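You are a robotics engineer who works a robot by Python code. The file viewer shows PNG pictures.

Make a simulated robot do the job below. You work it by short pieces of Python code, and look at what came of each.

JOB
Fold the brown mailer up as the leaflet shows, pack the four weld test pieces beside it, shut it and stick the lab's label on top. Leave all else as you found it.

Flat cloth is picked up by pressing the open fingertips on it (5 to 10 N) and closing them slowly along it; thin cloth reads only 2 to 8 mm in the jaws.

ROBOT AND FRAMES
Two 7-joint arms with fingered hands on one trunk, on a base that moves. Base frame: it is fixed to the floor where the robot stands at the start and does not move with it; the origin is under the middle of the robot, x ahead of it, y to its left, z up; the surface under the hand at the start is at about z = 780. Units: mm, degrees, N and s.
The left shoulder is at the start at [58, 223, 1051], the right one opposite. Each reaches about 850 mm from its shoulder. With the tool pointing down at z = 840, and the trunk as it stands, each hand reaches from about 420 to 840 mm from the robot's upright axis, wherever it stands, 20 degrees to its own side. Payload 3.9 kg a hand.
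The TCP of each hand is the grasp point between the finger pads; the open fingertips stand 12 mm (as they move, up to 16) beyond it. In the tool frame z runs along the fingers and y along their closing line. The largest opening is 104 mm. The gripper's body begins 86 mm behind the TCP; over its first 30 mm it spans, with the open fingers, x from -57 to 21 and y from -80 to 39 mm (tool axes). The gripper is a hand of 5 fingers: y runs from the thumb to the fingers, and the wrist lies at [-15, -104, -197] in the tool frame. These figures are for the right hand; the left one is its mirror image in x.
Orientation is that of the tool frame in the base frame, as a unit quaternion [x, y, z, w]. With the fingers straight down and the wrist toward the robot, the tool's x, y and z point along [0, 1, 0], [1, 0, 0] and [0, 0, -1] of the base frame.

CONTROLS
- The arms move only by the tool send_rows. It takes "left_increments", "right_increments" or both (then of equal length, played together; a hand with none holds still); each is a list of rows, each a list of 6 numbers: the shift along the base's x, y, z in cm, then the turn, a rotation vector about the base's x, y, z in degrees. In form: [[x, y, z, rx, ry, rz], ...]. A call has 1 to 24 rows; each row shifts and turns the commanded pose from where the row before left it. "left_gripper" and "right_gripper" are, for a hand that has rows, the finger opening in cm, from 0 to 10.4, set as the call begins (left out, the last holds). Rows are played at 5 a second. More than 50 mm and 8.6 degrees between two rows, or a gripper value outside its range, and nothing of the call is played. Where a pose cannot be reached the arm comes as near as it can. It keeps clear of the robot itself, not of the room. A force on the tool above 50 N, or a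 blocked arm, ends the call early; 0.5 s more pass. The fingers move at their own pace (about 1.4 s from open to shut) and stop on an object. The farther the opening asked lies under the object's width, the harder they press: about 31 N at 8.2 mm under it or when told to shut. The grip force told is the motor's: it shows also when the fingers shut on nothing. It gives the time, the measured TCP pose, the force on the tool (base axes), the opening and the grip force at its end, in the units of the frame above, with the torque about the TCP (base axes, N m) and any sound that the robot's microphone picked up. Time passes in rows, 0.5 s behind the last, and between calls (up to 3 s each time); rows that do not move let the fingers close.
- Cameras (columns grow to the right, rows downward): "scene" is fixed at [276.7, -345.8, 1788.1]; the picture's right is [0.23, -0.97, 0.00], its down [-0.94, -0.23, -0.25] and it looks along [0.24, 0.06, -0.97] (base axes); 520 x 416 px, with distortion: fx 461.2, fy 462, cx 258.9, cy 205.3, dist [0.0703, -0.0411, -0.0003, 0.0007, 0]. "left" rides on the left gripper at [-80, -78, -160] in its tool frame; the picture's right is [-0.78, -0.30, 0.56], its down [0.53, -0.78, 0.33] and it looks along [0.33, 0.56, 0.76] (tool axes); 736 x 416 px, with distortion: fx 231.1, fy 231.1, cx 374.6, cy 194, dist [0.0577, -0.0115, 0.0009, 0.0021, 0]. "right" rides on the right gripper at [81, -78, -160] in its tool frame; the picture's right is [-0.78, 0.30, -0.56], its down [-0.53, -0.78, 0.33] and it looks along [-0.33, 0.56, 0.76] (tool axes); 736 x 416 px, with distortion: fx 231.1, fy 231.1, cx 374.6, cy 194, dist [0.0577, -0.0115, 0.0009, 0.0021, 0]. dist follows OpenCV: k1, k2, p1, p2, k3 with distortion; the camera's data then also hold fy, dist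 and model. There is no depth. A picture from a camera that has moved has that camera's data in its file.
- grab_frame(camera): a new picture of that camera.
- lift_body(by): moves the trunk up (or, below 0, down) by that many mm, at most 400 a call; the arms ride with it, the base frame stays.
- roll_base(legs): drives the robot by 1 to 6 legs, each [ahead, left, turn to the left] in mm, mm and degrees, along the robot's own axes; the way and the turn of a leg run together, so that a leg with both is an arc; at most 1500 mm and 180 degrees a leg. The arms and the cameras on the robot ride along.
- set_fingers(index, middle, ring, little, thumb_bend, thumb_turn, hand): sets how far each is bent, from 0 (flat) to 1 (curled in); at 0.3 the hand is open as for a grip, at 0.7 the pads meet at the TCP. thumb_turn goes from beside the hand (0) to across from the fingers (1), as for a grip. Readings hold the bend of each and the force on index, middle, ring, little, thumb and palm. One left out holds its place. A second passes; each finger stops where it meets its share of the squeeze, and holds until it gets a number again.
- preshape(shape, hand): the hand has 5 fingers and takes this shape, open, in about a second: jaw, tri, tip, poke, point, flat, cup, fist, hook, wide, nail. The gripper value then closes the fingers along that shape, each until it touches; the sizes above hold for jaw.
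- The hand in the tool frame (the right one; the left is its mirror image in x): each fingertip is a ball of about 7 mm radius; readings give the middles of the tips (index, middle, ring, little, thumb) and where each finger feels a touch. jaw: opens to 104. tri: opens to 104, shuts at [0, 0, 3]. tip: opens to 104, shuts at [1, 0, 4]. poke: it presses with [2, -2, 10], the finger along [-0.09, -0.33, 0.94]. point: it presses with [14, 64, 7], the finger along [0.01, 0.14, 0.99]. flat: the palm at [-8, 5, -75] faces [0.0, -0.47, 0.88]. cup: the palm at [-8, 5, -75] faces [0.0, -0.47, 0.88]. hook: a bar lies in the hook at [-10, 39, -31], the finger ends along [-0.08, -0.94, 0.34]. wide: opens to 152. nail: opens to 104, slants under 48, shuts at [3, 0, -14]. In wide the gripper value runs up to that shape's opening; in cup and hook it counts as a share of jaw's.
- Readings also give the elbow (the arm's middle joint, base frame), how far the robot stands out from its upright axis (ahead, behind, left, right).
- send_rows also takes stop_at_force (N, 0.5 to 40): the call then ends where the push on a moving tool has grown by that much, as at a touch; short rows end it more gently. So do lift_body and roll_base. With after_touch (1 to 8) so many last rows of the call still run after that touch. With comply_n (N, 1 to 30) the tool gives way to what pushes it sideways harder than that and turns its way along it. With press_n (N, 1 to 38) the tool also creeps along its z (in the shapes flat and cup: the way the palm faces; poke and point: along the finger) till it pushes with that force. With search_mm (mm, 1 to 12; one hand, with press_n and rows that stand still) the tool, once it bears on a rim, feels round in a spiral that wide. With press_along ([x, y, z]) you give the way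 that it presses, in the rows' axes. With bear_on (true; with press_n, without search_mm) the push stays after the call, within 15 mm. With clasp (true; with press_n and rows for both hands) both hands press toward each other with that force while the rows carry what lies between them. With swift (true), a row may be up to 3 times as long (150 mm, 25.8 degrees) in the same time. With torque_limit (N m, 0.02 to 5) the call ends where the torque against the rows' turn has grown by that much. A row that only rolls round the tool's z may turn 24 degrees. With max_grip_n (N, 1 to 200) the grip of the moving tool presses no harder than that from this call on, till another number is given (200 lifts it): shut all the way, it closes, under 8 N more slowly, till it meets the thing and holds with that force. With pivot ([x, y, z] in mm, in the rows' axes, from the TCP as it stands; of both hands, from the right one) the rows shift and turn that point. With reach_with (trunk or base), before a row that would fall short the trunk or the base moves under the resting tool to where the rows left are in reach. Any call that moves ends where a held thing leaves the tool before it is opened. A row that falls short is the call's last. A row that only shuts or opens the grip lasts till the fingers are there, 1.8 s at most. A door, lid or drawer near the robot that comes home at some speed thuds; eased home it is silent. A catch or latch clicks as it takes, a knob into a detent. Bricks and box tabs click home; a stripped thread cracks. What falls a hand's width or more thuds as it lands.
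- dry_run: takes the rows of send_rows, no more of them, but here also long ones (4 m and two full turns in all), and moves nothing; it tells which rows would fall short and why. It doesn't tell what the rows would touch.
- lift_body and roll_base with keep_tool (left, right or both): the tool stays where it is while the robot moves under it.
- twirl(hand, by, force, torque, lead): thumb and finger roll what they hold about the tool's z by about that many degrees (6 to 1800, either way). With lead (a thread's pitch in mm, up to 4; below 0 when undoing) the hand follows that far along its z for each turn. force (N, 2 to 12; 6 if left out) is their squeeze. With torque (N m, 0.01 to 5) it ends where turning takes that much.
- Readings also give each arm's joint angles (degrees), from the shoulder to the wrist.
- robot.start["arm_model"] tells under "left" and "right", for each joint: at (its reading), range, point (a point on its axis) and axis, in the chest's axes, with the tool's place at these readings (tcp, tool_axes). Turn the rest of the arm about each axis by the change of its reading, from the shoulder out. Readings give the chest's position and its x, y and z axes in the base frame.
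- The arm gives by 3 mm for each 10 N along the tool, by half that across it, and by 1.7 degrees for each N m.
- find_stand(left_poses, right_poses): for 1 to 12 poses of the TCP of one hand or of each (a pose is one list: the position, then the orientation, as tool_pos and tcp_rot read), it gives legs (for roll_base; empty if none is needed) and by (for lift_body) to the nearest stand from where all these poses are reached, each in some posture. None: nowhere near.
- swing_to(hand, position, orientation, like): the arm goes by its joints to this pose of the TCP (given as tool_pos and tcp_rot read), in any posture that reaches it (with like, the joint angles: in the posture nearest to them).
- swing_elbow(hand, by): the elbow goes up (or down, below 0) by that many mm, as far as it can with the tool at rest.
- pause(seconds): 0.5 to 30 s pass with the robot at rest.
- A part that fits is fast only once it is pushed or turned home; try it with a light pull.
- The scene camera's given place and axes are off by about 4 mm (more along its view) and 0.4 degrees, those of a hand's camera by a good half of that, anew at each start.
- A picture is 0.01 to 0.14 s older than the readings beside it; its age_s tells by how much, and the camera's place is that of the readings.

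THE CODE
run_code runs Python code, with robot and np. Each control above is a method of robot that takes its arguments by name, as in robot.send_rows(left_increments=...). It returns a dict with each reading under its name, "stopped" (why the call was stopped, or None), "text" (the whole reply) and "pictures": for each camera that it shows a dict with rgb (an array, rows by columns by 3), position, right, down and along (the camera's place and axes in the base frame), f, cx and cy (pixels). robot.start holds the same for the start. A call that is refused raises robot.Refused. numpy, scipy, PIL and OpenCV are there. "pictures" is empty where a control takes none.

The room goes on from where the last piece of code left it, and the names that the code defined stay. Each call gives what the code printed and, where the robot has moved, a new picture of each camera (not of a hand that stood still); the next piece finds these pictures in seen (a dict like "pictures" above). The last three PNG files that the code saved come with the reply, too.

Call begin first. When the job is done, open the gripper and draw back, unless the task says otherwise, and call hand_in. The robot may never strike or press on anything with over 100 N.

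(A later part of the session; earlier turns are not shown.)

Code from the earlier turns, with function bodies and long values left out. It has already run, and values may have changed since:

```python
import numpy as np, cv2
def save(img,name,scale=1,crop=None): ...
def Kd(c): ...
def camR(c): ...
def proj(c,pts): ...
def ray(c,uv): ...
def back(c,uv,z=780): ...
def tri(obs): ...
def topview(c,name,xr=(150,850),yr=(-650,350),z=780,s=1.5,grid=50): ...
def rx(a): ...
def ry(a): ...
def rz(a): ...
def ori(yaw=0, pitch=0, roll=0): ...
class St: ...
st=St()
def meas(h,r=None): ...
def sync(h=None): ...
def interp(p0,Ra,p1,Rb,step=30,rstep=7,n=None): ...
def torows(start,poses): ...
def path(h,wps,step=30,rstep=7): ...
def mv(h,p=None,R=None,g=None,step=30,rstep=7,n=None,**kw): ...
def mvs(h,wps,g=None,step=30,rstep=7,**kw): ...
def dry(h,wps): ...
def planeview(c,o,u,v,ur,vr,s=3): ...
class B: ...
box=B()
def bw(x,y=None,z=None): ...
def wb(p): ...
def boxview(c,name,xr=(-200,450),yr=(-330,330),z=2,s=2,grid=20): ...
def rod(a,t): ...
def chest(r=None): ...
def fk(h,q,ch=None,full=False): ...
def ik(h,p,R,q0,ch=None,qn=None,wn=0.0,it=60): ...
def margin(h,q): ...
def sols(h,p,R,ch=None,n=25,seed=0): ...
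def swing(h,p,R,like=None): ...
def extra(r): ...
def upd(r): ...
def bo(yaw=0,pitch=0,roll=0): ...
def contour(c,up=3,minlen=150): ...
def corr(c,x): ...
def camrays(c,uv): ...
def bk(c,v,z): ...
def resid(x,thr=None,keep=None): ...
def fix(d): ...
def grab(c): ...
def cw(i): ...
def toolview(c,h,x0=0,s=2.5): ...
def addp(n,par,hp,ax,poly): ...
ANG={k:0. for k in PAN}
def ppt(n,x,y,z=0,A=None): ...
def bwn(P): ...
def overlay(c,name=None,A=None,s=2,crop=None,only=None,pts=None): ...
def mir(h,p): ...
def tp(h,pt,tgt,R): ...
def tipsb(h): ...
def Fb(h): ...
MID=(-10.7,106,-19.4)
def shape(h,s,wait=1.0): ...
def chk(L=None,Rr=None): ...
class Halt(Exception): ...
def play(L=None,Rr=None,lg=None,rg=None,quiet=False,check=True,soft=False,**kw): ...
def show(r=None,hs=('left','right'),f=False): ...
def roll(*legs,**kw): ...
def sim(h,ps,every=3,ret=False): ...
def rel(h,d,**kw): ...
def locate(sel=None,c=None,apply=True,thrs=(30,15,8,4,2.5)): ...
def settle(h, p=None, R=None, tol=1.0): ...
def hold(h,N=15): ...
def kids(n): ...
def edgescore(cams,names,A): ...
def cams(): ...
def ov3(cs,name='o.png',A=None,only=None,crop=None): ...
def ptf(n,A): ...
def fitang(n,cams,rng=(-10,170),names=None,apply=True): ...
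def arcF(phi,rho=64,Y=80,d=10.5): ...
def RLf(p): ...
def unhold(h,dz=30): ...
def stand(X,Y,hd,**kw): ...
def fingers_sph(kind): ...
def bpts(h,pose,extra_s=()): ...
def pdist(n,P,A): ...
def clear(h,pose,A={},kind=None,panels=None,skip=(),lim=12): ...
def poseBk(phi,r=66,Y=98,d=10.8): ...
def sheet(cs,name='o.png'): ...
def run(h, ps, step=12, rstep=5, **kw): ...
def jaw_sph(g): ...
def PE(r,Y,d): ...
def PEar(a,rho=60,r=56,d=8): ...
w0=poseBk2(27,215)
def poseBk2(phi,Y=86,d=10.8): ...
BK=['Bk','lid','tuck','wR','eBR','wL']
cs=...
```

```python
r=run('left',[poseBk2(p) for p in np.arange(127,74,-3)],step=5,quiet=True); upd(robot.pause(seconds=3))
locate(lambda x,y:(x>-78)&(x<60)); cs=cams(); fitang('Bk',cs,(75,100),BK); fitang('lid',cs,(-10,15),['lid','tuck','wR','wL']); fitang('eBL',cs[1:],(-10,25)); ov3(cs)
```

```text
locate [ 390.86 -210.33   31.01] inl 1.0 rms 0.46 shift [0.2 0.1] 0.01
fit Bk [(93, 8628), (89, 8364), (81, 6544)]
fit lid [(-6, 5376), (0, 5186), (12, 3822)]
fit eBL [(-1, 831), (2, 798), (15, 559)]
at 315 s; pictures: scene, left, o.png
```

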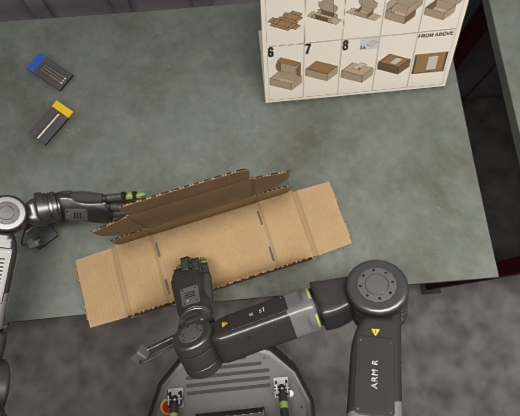

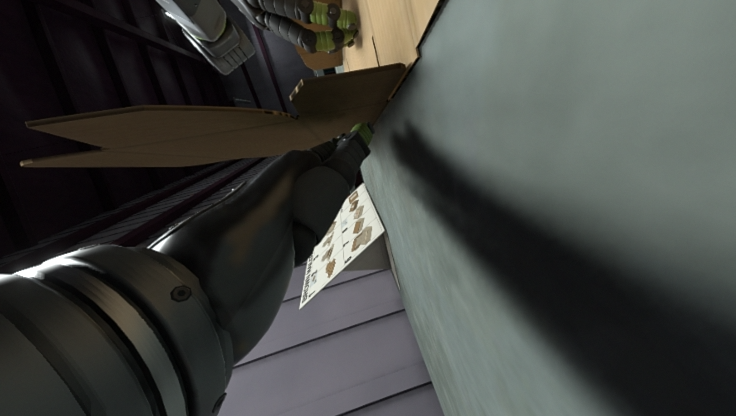

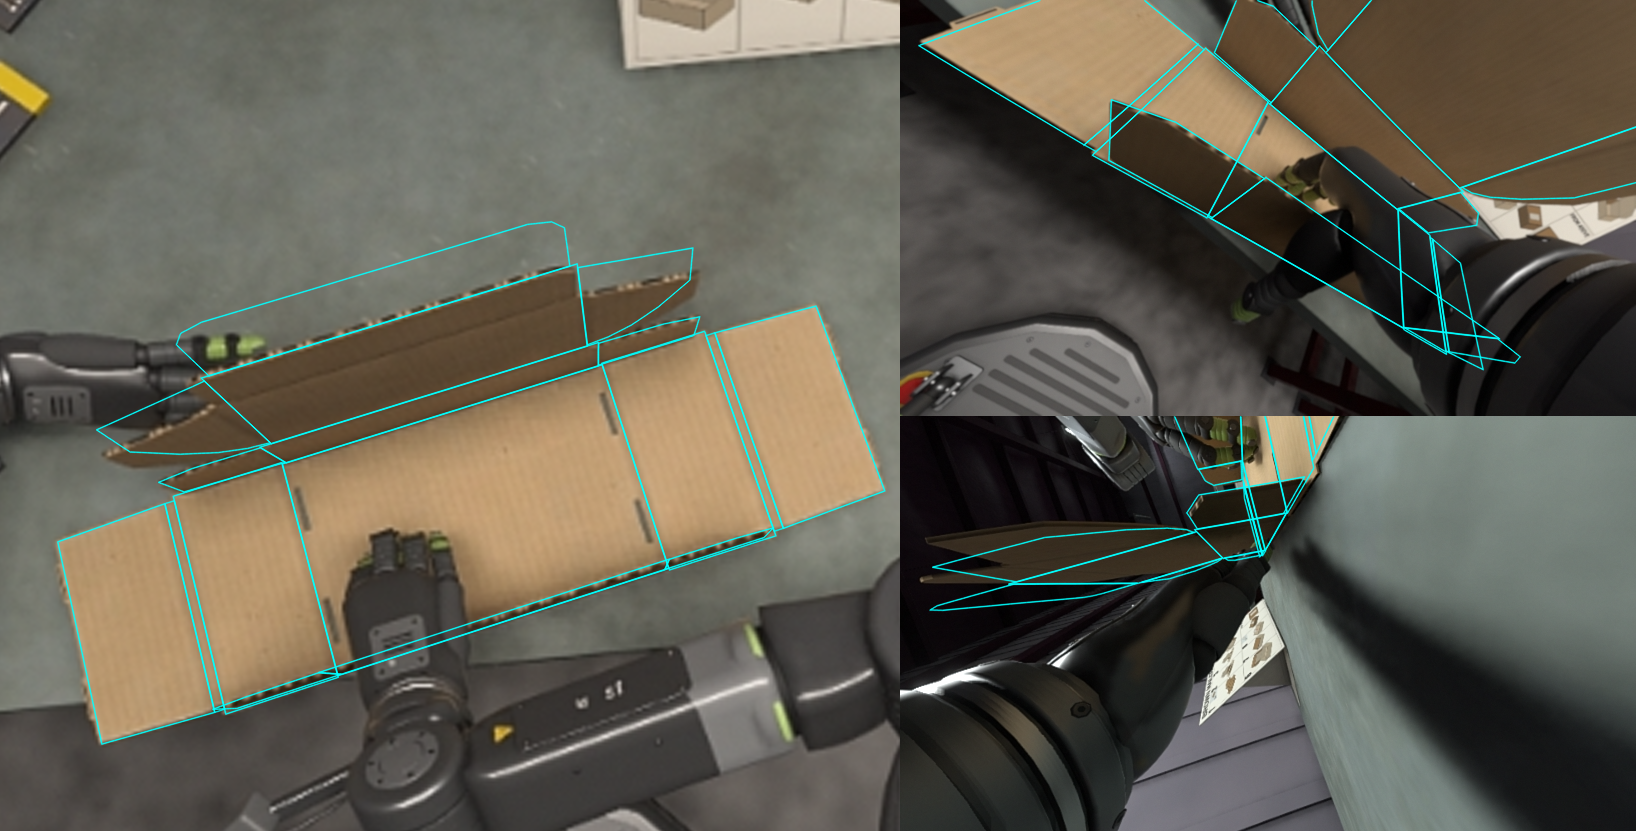

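```python
ANG['lid']=0; ANG['Bk']=93; ANG['eBL']=0
run('left',[poseBk2(76,230),tp('left',MID,(120,250,90),bo(-95,15))],step=20,rstep=7,quiet=True)
def pointer(h):
    shape(h,'point',0.5); upd(robot.set_fingers(hand=h,index=0.0)); upd(robot.pause(seconds=1.0)); print(h,st.r[h+'_fingertips'],st.r[h+'_bend'])
pointer('left')
unhold('right',15)
def holdB(h,Y=0,X=-18,N=14,yaw=0,up=15):
    H=tp(h,(-11,59,4),(X,Y,10),bo(yaw,-2))
    mv(h,H[0]+[0,0,up],H[1],g=104,step=15,quiet=True); settle(h); hold(h,N)
holdB('right',0)
locate(lambda x,y:(x>-78)&(x<75)); cs=cams(); ov3(cs); show(f=True)
```

```text
left [[-11.1, 95.4, -24.7], [10.2, -7.0, -58.0], [24.9, -10.0, -62.6], [37.6, -10.0, -66.9], [-17.3, 30.7, -26.4]] [0.0, 1.0, 1.0, 1.0, 0.98, 0.88]
  off cmd right [  1.6   0.1 -10.3] 2.0
  off cmd right [-2.2 -2.6 -4.2] 0.7
  | stopped in row 7 (right hand): the force on the tool changed by as much as was asked; the commanded pose now lies on the row's line, as far along as the tool got
STOPPED: stopped in row 7 (right hand): the force on the tool changed by as much as was asked; the 
right B [-75.1  13.1  16.6] Fb [ 0.2 -0.   0.4] gap 101.9 ff [0.1, 1.0, 0.1, 0.0, 0.0, 0.0] J [74, 31, -99, 125, 30, -82, 89]
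   touchB [None, [-14.4, 3.4, 4.3], None, None, None]
right B [-74.8  14.   15.1] Fb [-3.5 -2.1 15.3] gap 101.8 ff [0.0, 16.0, 0.0, 0.1, 0.0, 0.1] J [74, 31, -100, 125, 27, -82, 90]
   touchB [None, [-13.7, 4.1, 3.4], None, None, None]
locate [ 390.84 -210.39   31.08] inl 1.0 rms 0.43 shift [-0. -0.] 0.06
left B [116.3 347.8  42.8] Fb [-0.3  0.2  0.3] gap 50.6 ff [0.0, 0.1, 0.1, 0.1, 0.0, 0.0] J [48, 52, -38, 67, 112, -83, -84]
   tipsB [[97.3, 263.1, 90.8], [128.2, 368.2, 97.2], [143.2, 371.0, 100.9], [155.9, 370.9, 105.1], [96.9, 326.4, 76.1]] elb [-151.  551.  215.]
right B [-74.8  14.1  15.1] Fb [-3.5 -2.1 15.3] gap 101.8 ff [0.0, 16.0, 0.0, 0.1, 0.0, 0.1] J [74, 31, -100, 125, 27, -82, 90]
   tipsB [[-16.7, 19.7, 12.7], [-16.5, 1.9, 11.1], [-15.4, -14.0, 14.7], [-18.2, -29.3, 34.8], [-133.9, 15.2, 13.1]] elb [-224. -295.  252.]
   touchB [None, [-13.7, 4.2, 3.4], None, None, None]
at 331 s; pictures: scene, right, left, o.png
```

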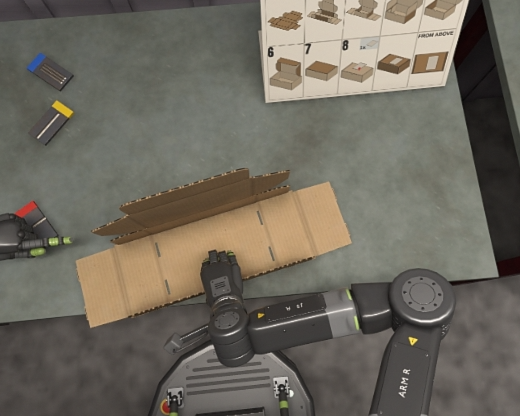

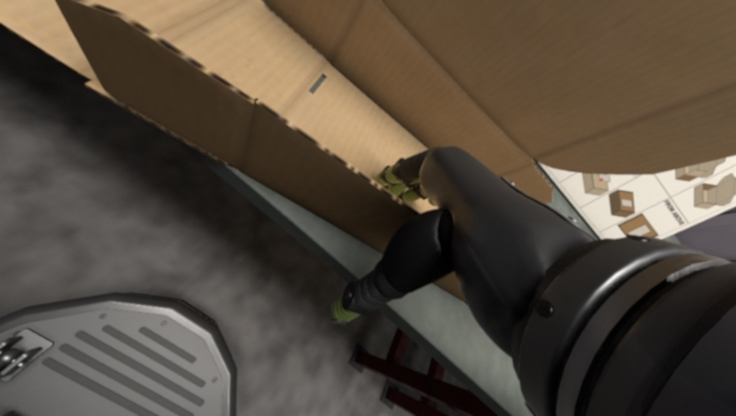

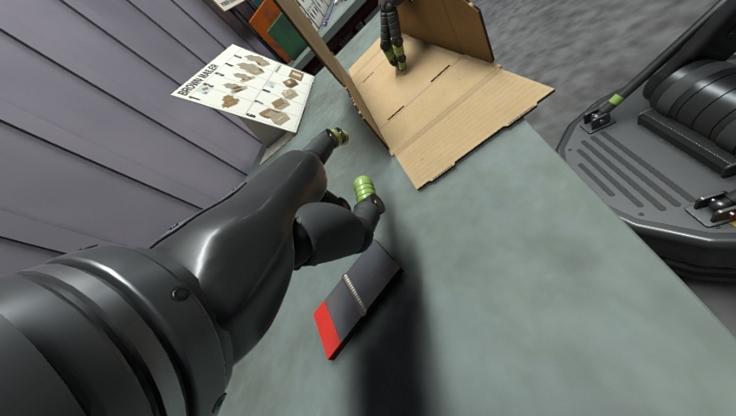

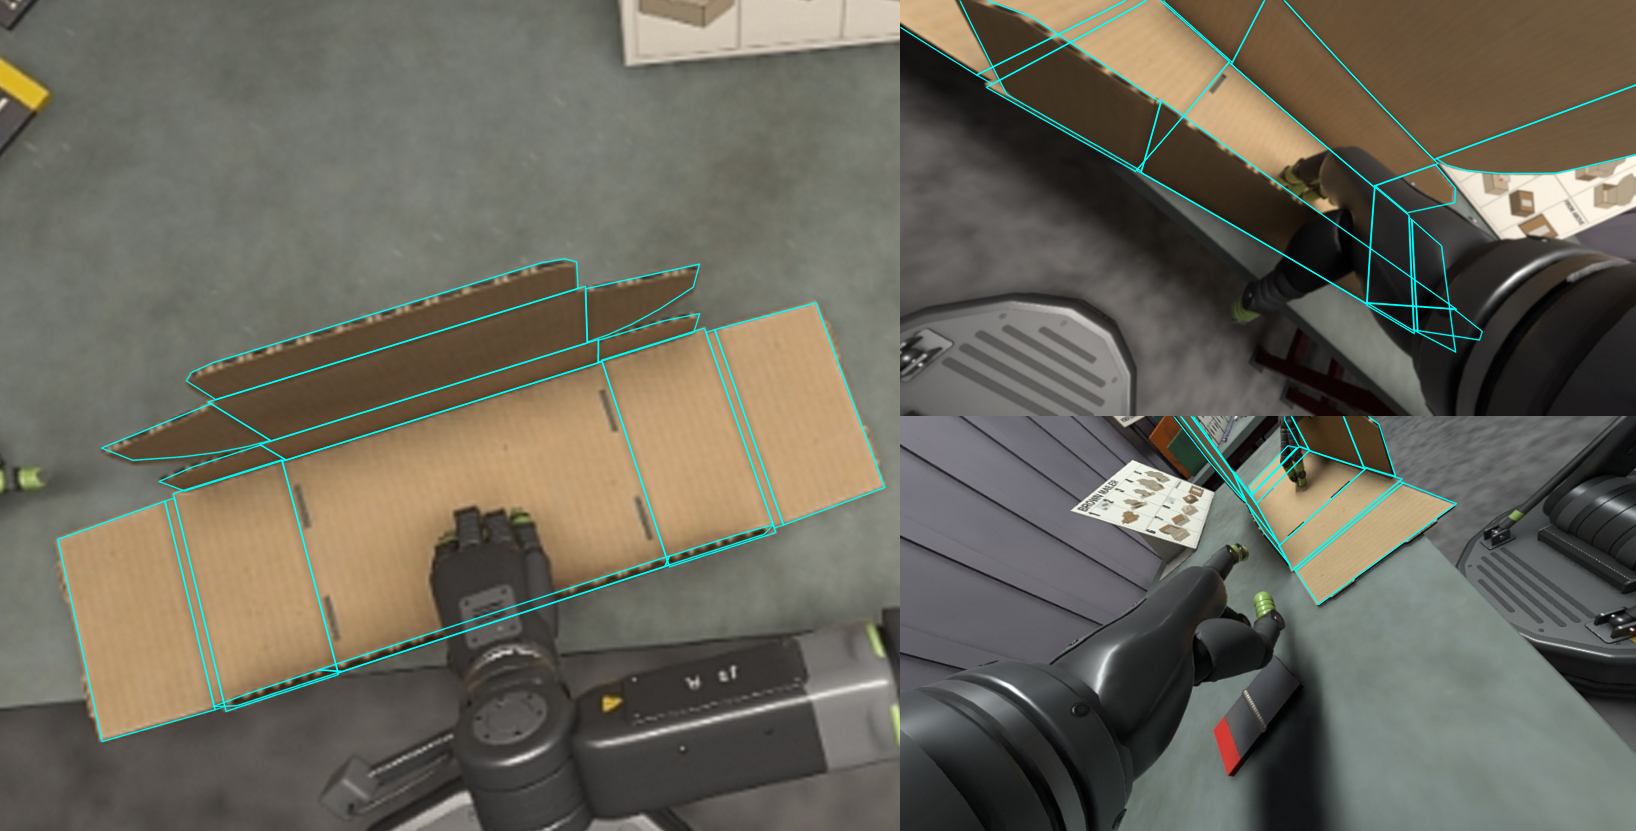

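```python
IDX=(11.1,95.4,-24.7)
def chain(S,pts,r,n):
    for a,b in zip(pts[:-1],pts[1:]):
        for u in np.linspace(0,1,4)[1:]: S.append((tuple(np.array(a)*(1-u)+np.array(b)*u),r,n))
PTR=[]; chain(PTR,[(8,28,-78),(9.5,62,-51),IDX],7.6,'idx')
for x,y in ((-11,22),(-26,16),(-40,8)): chain(PTR,[(x,y+6,-78),(x,y+3,-30),(x,y-22,-32)],8.5,'curl')
chain(PTR,[(10,-22,-90),(18,-12,-48)],13,'thm'); chain(PTR,[(18,-12,-48),(17,14,-23),(17,36,-26)],8.8,'th')
def poseEar(n,a,rho=56,r=23,d=10.3,yaw=None):
    s=1 if n[2]=='L' else -1; h='left' if s>0 else 'right'; sx=1 if n[1]=='B' else -1
    if yaw is None: yaw=np.interp(a,[0,60,130],[-94,-90,-72]) if sx>0 else np.interp(a,[0,60,130],[-65,-75,-88])
    return tp(h,IDX,ppt(n,sx*(79.3+r),s*(120+rho),-d,{n:a,'Bk':min(ANG['Bk'],90),'F':min(ANG['F'],90)}),bo(yaw*s,3))
for n in ('eBL','eFL'):
  for a in (-10,0,30,60,90,110,130): print(n,a,clear('left',poseEar(n,a),{n:max(a,0)},PTR,lim=6,panels=['Bk','lid','wL','F','eBL','eFL']))
n='eBL'
run('left',[poseEar(n,-14,rho=110,r=50),poseEar(n,-12)],step=15,quiet=True); settle('left')
run('left',[poseEar(n,a) for a in np.arange(-5,61,5)],step=8); 
run('left',[poseEar(n,a) for a in np.arange(65,121,5)],step=8); upd(robot.pause(seconds=0.5)); show()
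cs=cams(); fitang('Bk',cs,(75,105),['Bk','lid','tuck','wR','wL']); fitang(n,cs,(100,135)); ov3(cs)
```

```text
eBL -10 {'th-table': 11}
eBL 0 {'th-table': 11, 'idx-eBL': 1}
eBL 30 {'th-table': 11, 'idx-eBL': 1}
eBL 60 {'th-table': 11, 'idx-eBL': 1}
eBL 90 {'th-table': 11, 'idx-eBL': 0}
eBL 110 {'th-table': 11, 'idx-eBL': -1}
eBL 130 {'th-table': 11, 'idx-eBL': -1}
eFL -10 {'th-table': 11}
eFL 0 {'th-table': 11, 'idx-eFL': 0}
eFL 30 {'th-table': 11, 'idx-eFL': 0}
eFL 60 {'th-table': 12, 'idx-eFL': 0}
eFL 90 {'th-table': 12, 'idx-eFL': 0}
eFL 110 {'th-table': 12, 'idx-eFL': 0}
eFL 130 {'th-table': 12, 'idx-eFL': 0}
left B [ 48.8 253.7  -4.1] Fb [-0.3  0.2  0.1] gap 48.8 ff [0.7, 0.1, 0.0, 0.0, 0.0, 0.0] J [41, 52, -46, 95, 92, -64, -54]
   touchB [[28.3, 153.4, 22.7], None, None, None, None]
left B [ 12.5 197.   -2.8] Fb [-0.9  1.2  0.6] gap 55.4 ff [1.0, 0.0, 0.0, 0.0, 0.0, 0.0] J [37, 51, -49, 110, 71, -56, -21]
   touchB [[35.6, 91.9, 34.9], None, None, None, None]
left B [ 13.5 197.6  -3.3] Fb [0.2 0.8 0.3] gap 47.9 ff [0.8, 0.1, 0.1, 0.1, 0.1, 0.0] J [37, 51, -48, 110, 71, -56, -21]
   touchB [[32.7, 98.2, 23.2], None, None, None, None]
right B [-74.3  13.7  13.7] Fb [-3.1 -0.9 14.7] gap 102.1 ff [0.1, 14.6, 0.0, 0.0, 0.0, 0.0] J [74, 31, -100, 125, 27, -82, 90]
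   touchB [None, [-11.8, 2.8, 2.9], None, None, None]
fit Bk [(104, 9381), (84, 7261)]
fit eBL [(108, 1202), (134, 1191), (117, 1181)]
at 342 s; pictures: scene, left, o.png
```

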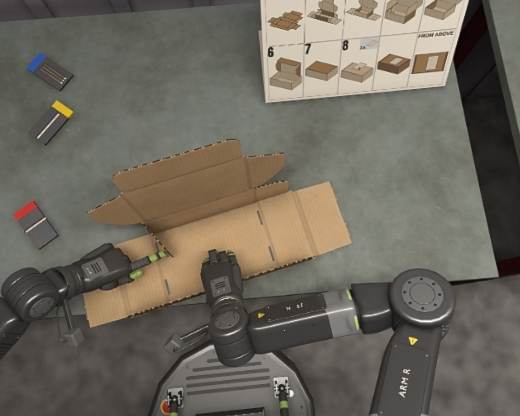

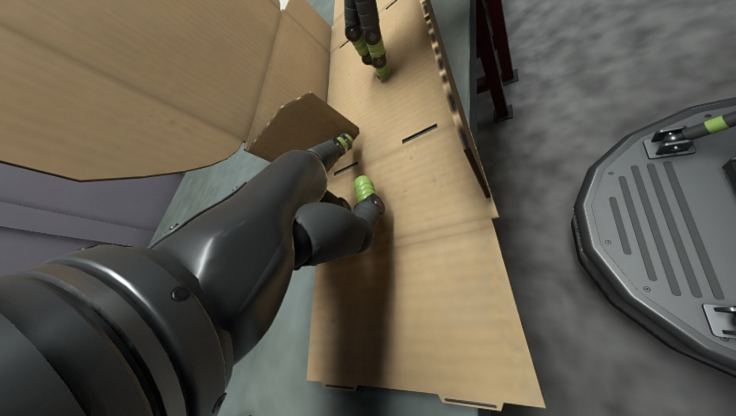

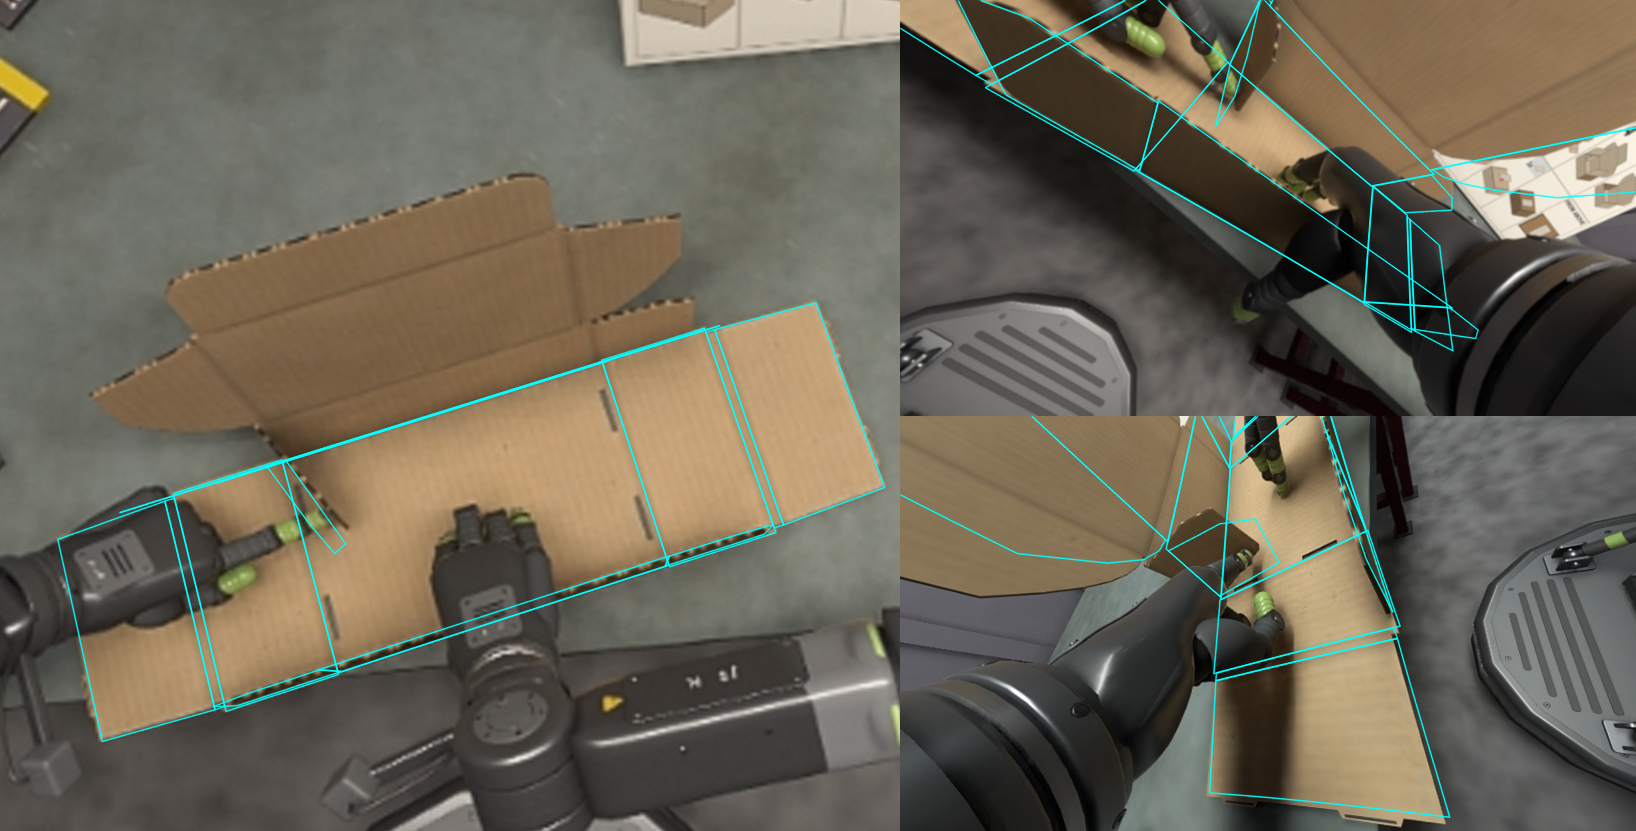

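```python
ANG['Bk']=85
run('left',[poseEar(n,a) for a in (124,128,128,128)],step=8,quiet=True)
run('left',[poseEar(n,a) for a in np.arange(120,65,-6)],step=8,quiet=True); upd(robot.pause(seconds=1))
cs=cams(); fitang('Bk',cs,(75,98),['Bk','lid','tuck','wR','wL']); fitang(n,cs,(70,110)); ov3(cs)
```

```text
fit Bk [(80, 7150), (85, 5845), (98, 5254)]
fit eBL [(86, 1425), (75, 1106), (96, 1099)]
at 347 s; pictures: scene, left, o.png
```

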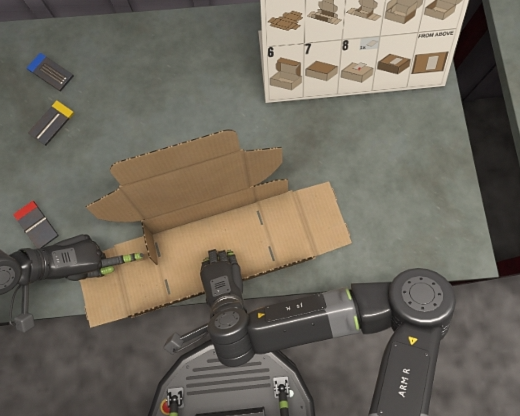

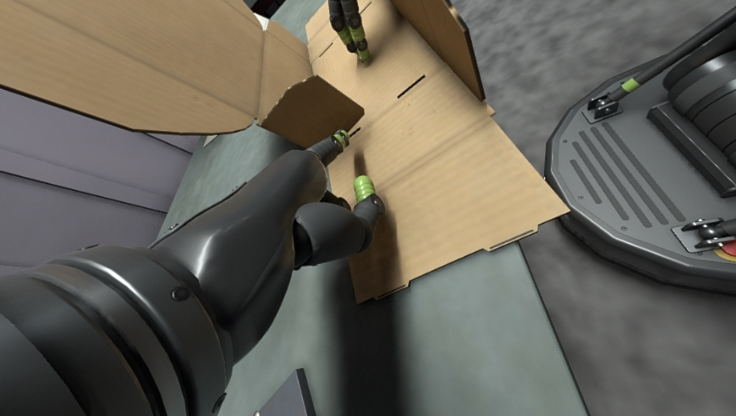

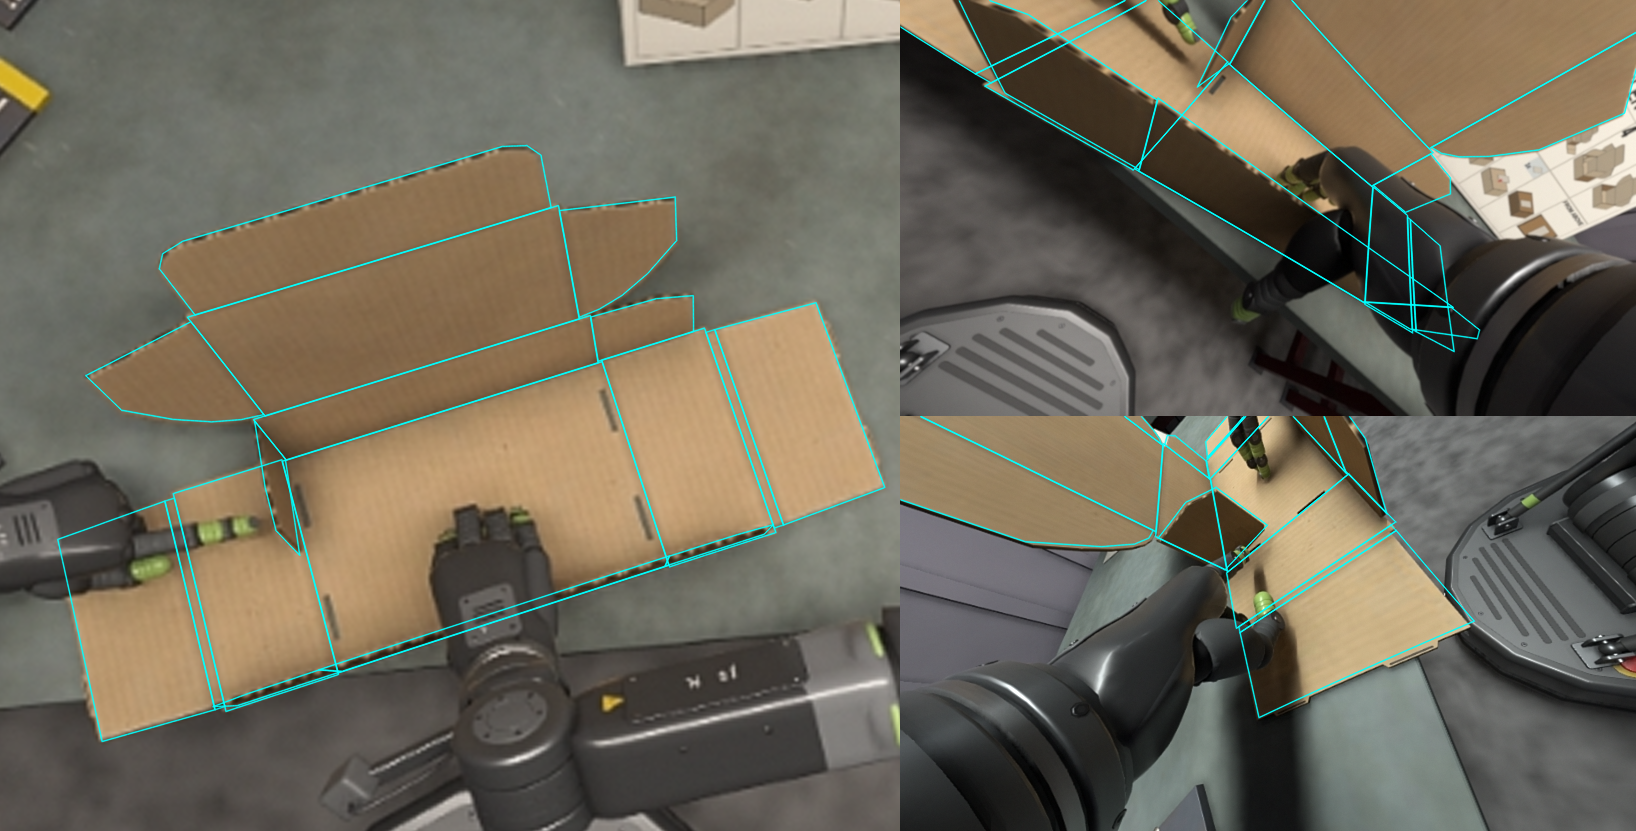

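```python
n='eFL'
def poseEar(n,a,rho=57,r=18,d=10.3,yaw=None,pitch=-2):
    s=1 if n[2]=='L' else -1; h='left' if s>0 else 'right'; sx=1 if n[1]=='B' else -1
    if yaw is None: yaw=np.interp(a,[0,60,130],[-94,-90,-72]) if sx>0 else np.interp(a,[0,60,130],[-65,-75,-88])
    return tp(h,IDX,ppt(n,sx*(79.3+r),s*(120+rho),-d,{n:a,'Bk':min(max(ANG['Bk'],86),90),'F':min(max(ANG['F'],86),90)}),bo(yaw*s,pitch))
print(clear('left',poseEar(n,100),{n:100},PTR,lim=8))
run('left',[tp('left',IDX,(10,225,50),bo(-85,0)),tp('left',IDX,(-100,235,50),bo(-70,0)),poseEar(n,-12)],step=15,quiet=True); settle('left')
run('left',[poseEar(n,a) for a in np.arange(-5,61,5)],step=8); 
run('left',[poseEar(n,a) for a in list(np.arange(65,129,5))+[129,129,129]],step=8)
run('left',[poseEar(n,a) for a in np.arange(120,65,-6)],step=8,quiet=True); upd(robot.pause(seconds=1))
locate(lambda x,y:(x>-78)&(x<75))
cs=cams(); fitang('F',cs[1:],(70,98),['F','eFR']); fitang(n,cs,(70,110)); fitang('Bk',cs,(70,95),['Bk','lid','tuck','wR','wL']); ov3(cs)
```

```text
{'idx-table': 14, 'th-table': 14, 'idx-eFL': 0}
left B [-48.7 250.5   2. ] Fb [ 0.1  1.1 -0.7] gap 53.7 ff [0.7, 0.0, 0.0, 0.0, 0.1, 0.1] J [32, 64, -49, 123, 70, -54, -15]
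   touchB [[-33.2, 141.8, 27.1], None, None, None, None]
left B [-20.9 187.4   1.6] Fb [-0.2  0.7 -0.1] gap 42.4 ff [0.5, 0.0, 0.0, 0.0, 0.0, 0.1] J [42, 49, -53, 112, 74, -64, -28]
   touchB [[-23.7, 95.4, 14.2], None, None, None, None]
locate [ 391.24 -210.9    31.  ] inl 0.8 rms 0.5 shift [ 0.1 -0.6] -0.08
fit F [(80, 1456), (98, 1266), (90, 1165)]
fit eFL [(90, 1551), (93, 1548), (74, 1061)]
fit Bk [(80, 7165), (86, 5560), (95, 4909)]
at 365 s; pictures: scene, left, o.png
```

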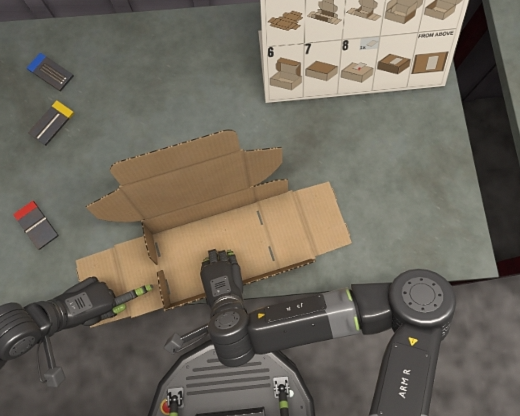

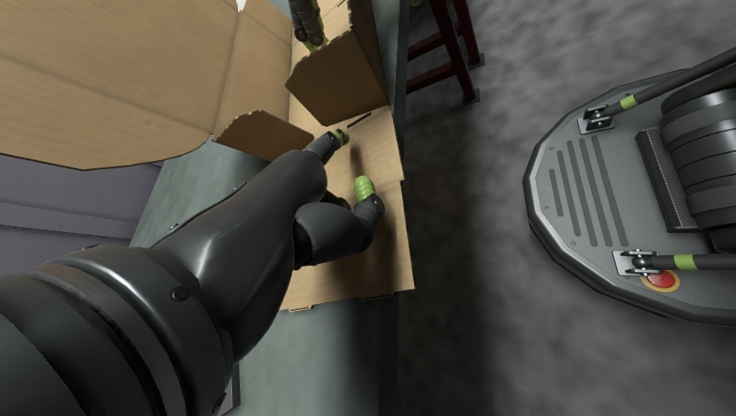

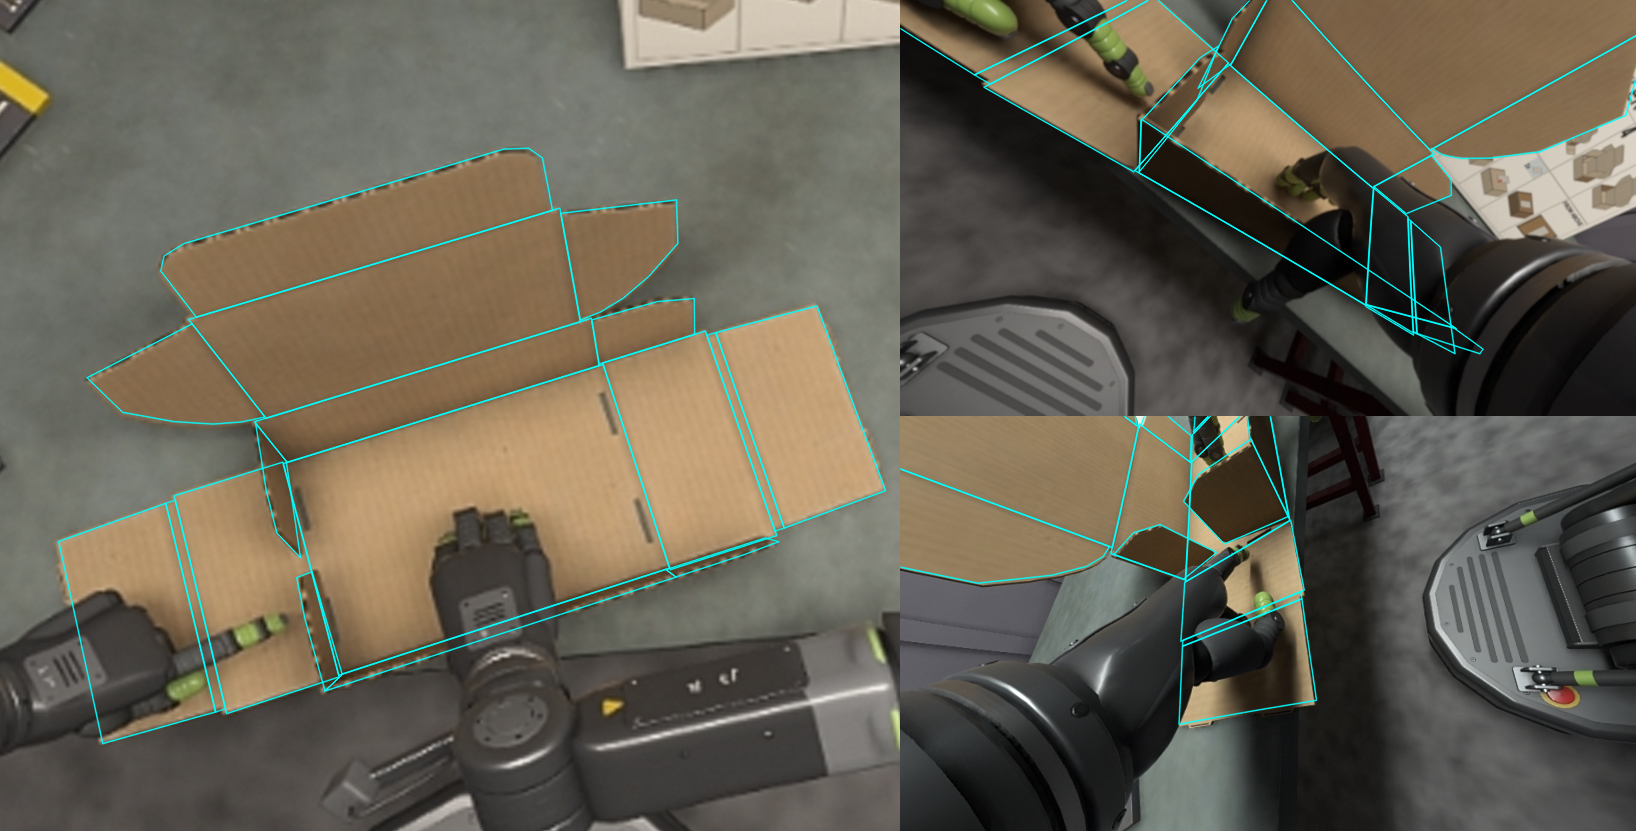

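```python
def unhold(h,dz=30):
    p,R=meas(h); tgt=p+[0,0,dz]
    mv(h,tgt+[0,0,8],quiet=True,soft=True,check=False,step=10); settle(h,tgt,R)
ANG['eFL']=91
run('left',[tp('left',IDX,(-20,180,130),bo(-70,0)),(bw(-110,260,170),bo(-30,0))],step=25,rstep=7,quiet=True)
unhold('right',110)
run('right',[(bw(-110,-200,170),bo(15,0))],step=25,quiet=True)
stand(-450,-105,10)
shape('left','jaw',0); pointer('right'); show(f=True)
locate(lambda x,y:(x>-78)&(x<75))
```

```text
DRY: left hand would fall short: row 9, 10, 11 (row 9: joint 4 at its end (1 is at the shoulder); short by 15.0 mm and 6.0 degrees; the last pose is in reach with the trunk moved by -200.0 mm; with reach_with the robot looks for a place from which the rows are in reach)
left fingertips at the last pose, as now bent (base frame): [[261.0, -56.0, 976.0], [157.0, -36.0, 1010.0], [154.0, -21.0, 1014.0], [154.0, -9.0, 1019.0], [196.0, -62.0, 978.0]]
Traceback (most recent call last):
  File "code58", line 6, in <module>
    run('left',[tp('left',IDX,(-20,180,130),bo(-70,0)),(bw(-110,260,170),bo(-30,0))],step=25,rstep=7,quiet=True)
    ~~~^^^^^^^^^^^^^^^^^^^^^^^^^^^^^^^^^^^^^^^^^^^^^^^^^^^^^^^^^^^^^^^^^^^^^^^^^^^^^^^^^^^^^^^^^^^^^^^^^^^^^^^^^
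  File "code43", line 6, in run
    r=play(L=ps if h=='left' else None,Rr=ps if h=='right' else None,soft=True,**kw)
  File "code21", line 13, in play
    if check and not chk(L,Rr): raise Halt('dry run failed')
                                ^^^^^^^^^^^^^^^^^^^^^^^^^^^^
Halt: dry run failed
at 365 s; pictures: scene
```

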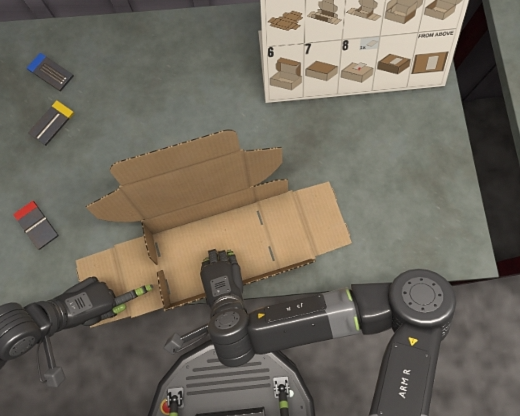

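```python
run('left',[tp('left',IDX,(-20,190,150),bo(-75,0))],step=25,rstep=7,quiet=True)
unhold('right',115)
roll([-90,0,0],keep_tool='both')
play(L=path('left',[(bw(-70,280,170),bo(-40,0))]),Rr=path('right',[(bw(-110,-160,170),bo(15,0))]))
stand(-530,-105,10)
shape('left','jaw',0); pointer('right'); show(f=True)
locate(lambda x,y:(x>-78)&(x<75))
```

```text
off cmd right [ 0.8  1.5 -9.5] 2.0
robot [-139.3, -352.4, 18.9] [-528.  152.    0.] None
left B [-71.5 280.5 170.1] Fb [ 0.5 -0.3  0. ] gap 50.7 ff [0.1, 0.1, 0.1, 0.1, 0.0, 0.0] J [53, 64, -41, 129, 67, -76, 28]
right B [-110.2 -162.1  170.8] Fb [ 0.5 -1.  -0.4] gap 101.3 ff [0.1, 0.1, 0.1, 0.0, 0.0, 0.1] J [88, 64, -82, 118, 72, -61, 30]
robot [-11.7, -570.7, 41.0] [-531. -101.    0.] None
right [[12.1, 96.4, -23.8], [-9.9, -7.2, -56.8], [-24.3, -9.1, -63.1], [-37.5, -10.1, -66.9], [18.0, 31.2, -26.8]] [0.0, 1.0, 1.0, 1.0, 0.99, 0.87]
left B [-156.   188.   170.5] Fb [ 1.2 -0.4  0.2] gap 103.7 ff [0.1, 0.0, 0.0, 0.0, 0.1, 0.0] J [53, 64, -41, 129, 67, -76, 28]
   tipsB [[-101.7, 164.6, 168.1], [-96.6, 180.6, 166.5], [-92.3, 195.8, 170.2], [-88.9, 211.5, 189.8], [-212.1, 206.2, 168.1]] elb [-463.  427.  270.]
right B [ -28.  -237.4  170.7] Fb [ 0.3  0.4 -0.6] gap 50.8 ff [0.1, 0.1, 0.0, 0.1, 0.1, 0.0] J [88, 64, -82, 118, 72, -61, 30]
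   tipsB [[41.7, -169.7, 194.7], [-27.9, -249.6, 227.5], [-20.8, -262.3, 233.8], [-13.7, -273.4, 237.6], [-14.0, -204.2, 197.5]] elb [-254. -572.  348.]
locate [ 390.76 -209.53   30.98] inl 0.67 rms 0.46 shift [0.3 1.4] -0.01
at 385 s; pictures: scene, right, left
```

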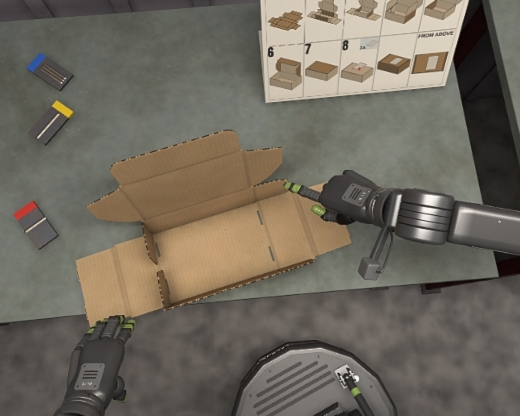

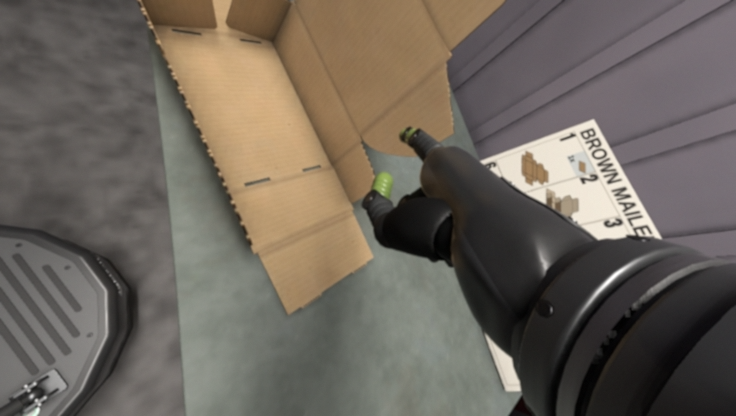

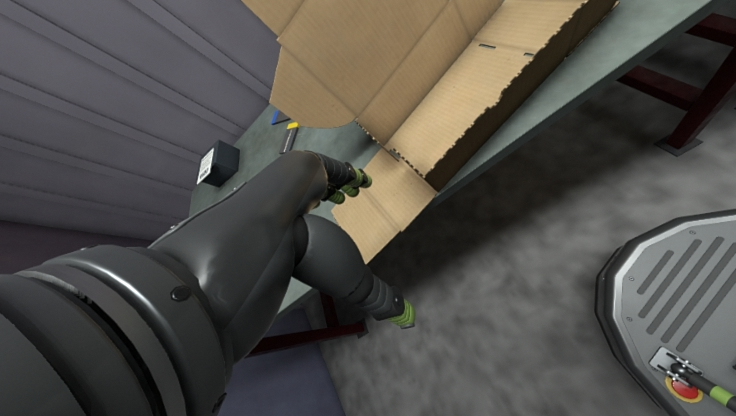

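```python
play(L=path('left',[(bw(-90,60,150),bo(-10,-2)),tp('left',(-11,59,4),(-22,0,125),bo(0,-2))]),Rr=path('right',[tp('right',IDX,(40,-235,130),bo(70,0))]),quiet=True)
roll([60,0,0],keep_tool='both')
holdB('left',0,X=-22)
def foldear(n,amax=129):
    h='left' if n[2]=='L' else 'right'
    run(h,[poseEar(n,-14,rho=105,r=50),poseEar(n,-12)],step=15,quiet=True); settle(h)
    run(h,[poseEar(n,a) for a in np.arange(-5,61,5)],step=8)
    run(h,[poseEar(n,a) for a in list(np.arange(65,amax,5))+[amax]*3],step=8)
    run(h,[poseEar(n,a) for a in np.arange(120,65,-6)],step=8,quiet=True); upd(robot.pause(seconds=1))
run('right',[tp('right',IDX,(110,-235,90),bo(90,0))],step=20,quiet=True)
n='eBR'; ANG['Bk']=80
_pe=poseEar
def poseEar(n,a,rho=57,r=18,d=10.3,yaw=None,pitch=-2):
    s=1 if n[2]=='L' else -1; h='left' if s>0 else 'right'; sx=1 if n[1]=='B' else -1
    if yaw is None: yaw=np.interp(a,[0,60,130],[-94,-90,-72]) if sx>0 else np.interp(a,[0,60,130],[-65,-75,-88])
    p=ppt(n,sx*(79.3+r),s*(120+rho),-d,{n:a,'Bk':np.interp(a,[0,40],[ANG['Bk'],85]),'F':np.interp(a,[0,40],[ANG['F'],85])})
    return tp(h,IDX,p,bo(yaw*s,pitch))
foldear('eBR')
cs=cams(); fitang('Bk',cs,(65,95),['Bk','lid','tuck','wR','wL']); fitang(n,cs,(70,110)); ov3(cs)
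```

```text
off cmd left [ 1.5 -5.7  0.7] 0.4
robot [35.7, -531.7, 41.1] [-470.  -93.    0.] None
  | stopped in row 8 (left hand): the force on the tool changed by as much as was asked; the commanded pose now lies on the row's line, as far along as the tool got
STOPPED: stopped in row 8 (left hand): the force on the tool changed by as much as was asked; the c
left B [-81.4  -8.8  16.6] Fb [-0.9 -0.4  0.6] gap 103.8 ff [0.1, 1.1, 0.0, 0.0, 0.0, 0.0] J [53, 25, -76, 119, 21, -92, 70]
   touchB [None, [-20.0, -2.1, 4.0], None, None, None]
left B [-79.3 -10.2  15.3] Fb [-3.6  1.4 13. ] gap 103.7 ff [0.1, 13.9, 0.0, 0.0, 0.1, 0.1] J [52, 25, -76, 119, 18, -91, 71]
   touchB [None, [-18.4, -1.3, 4.5], None, None, None]
right B [  48.6 -253.3    6.2] Fb [-0.5 -0.6 -0.5] gap 56.5 ff [1.0, 0.0, 0.0, 0.0, 0.1, 0.1] J [69, 54, -80, 84, 108, -58, -62]
   touchB [[30.7, -142.3, 35.3], None, None, None, None]
right B [  10.4 -188.2    6.2] Fb [-1.4 -2.   0.5] gap 47.9 ff [1.1, 0.0, 0.0, 0.1, 0.0, 0.0] J [70, 54, -86, 102, 85, -44, -20]
   touchB [[41.1, -92.6, 22.7], None, None, None, None]
fit Bk [(83, 7973), (72, 5252), (95, 5114)]
fit eBR [(87, 1704), (73, 1059), (110, 840)]
at 413 s; pictures: scene, right, left, o.png
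```

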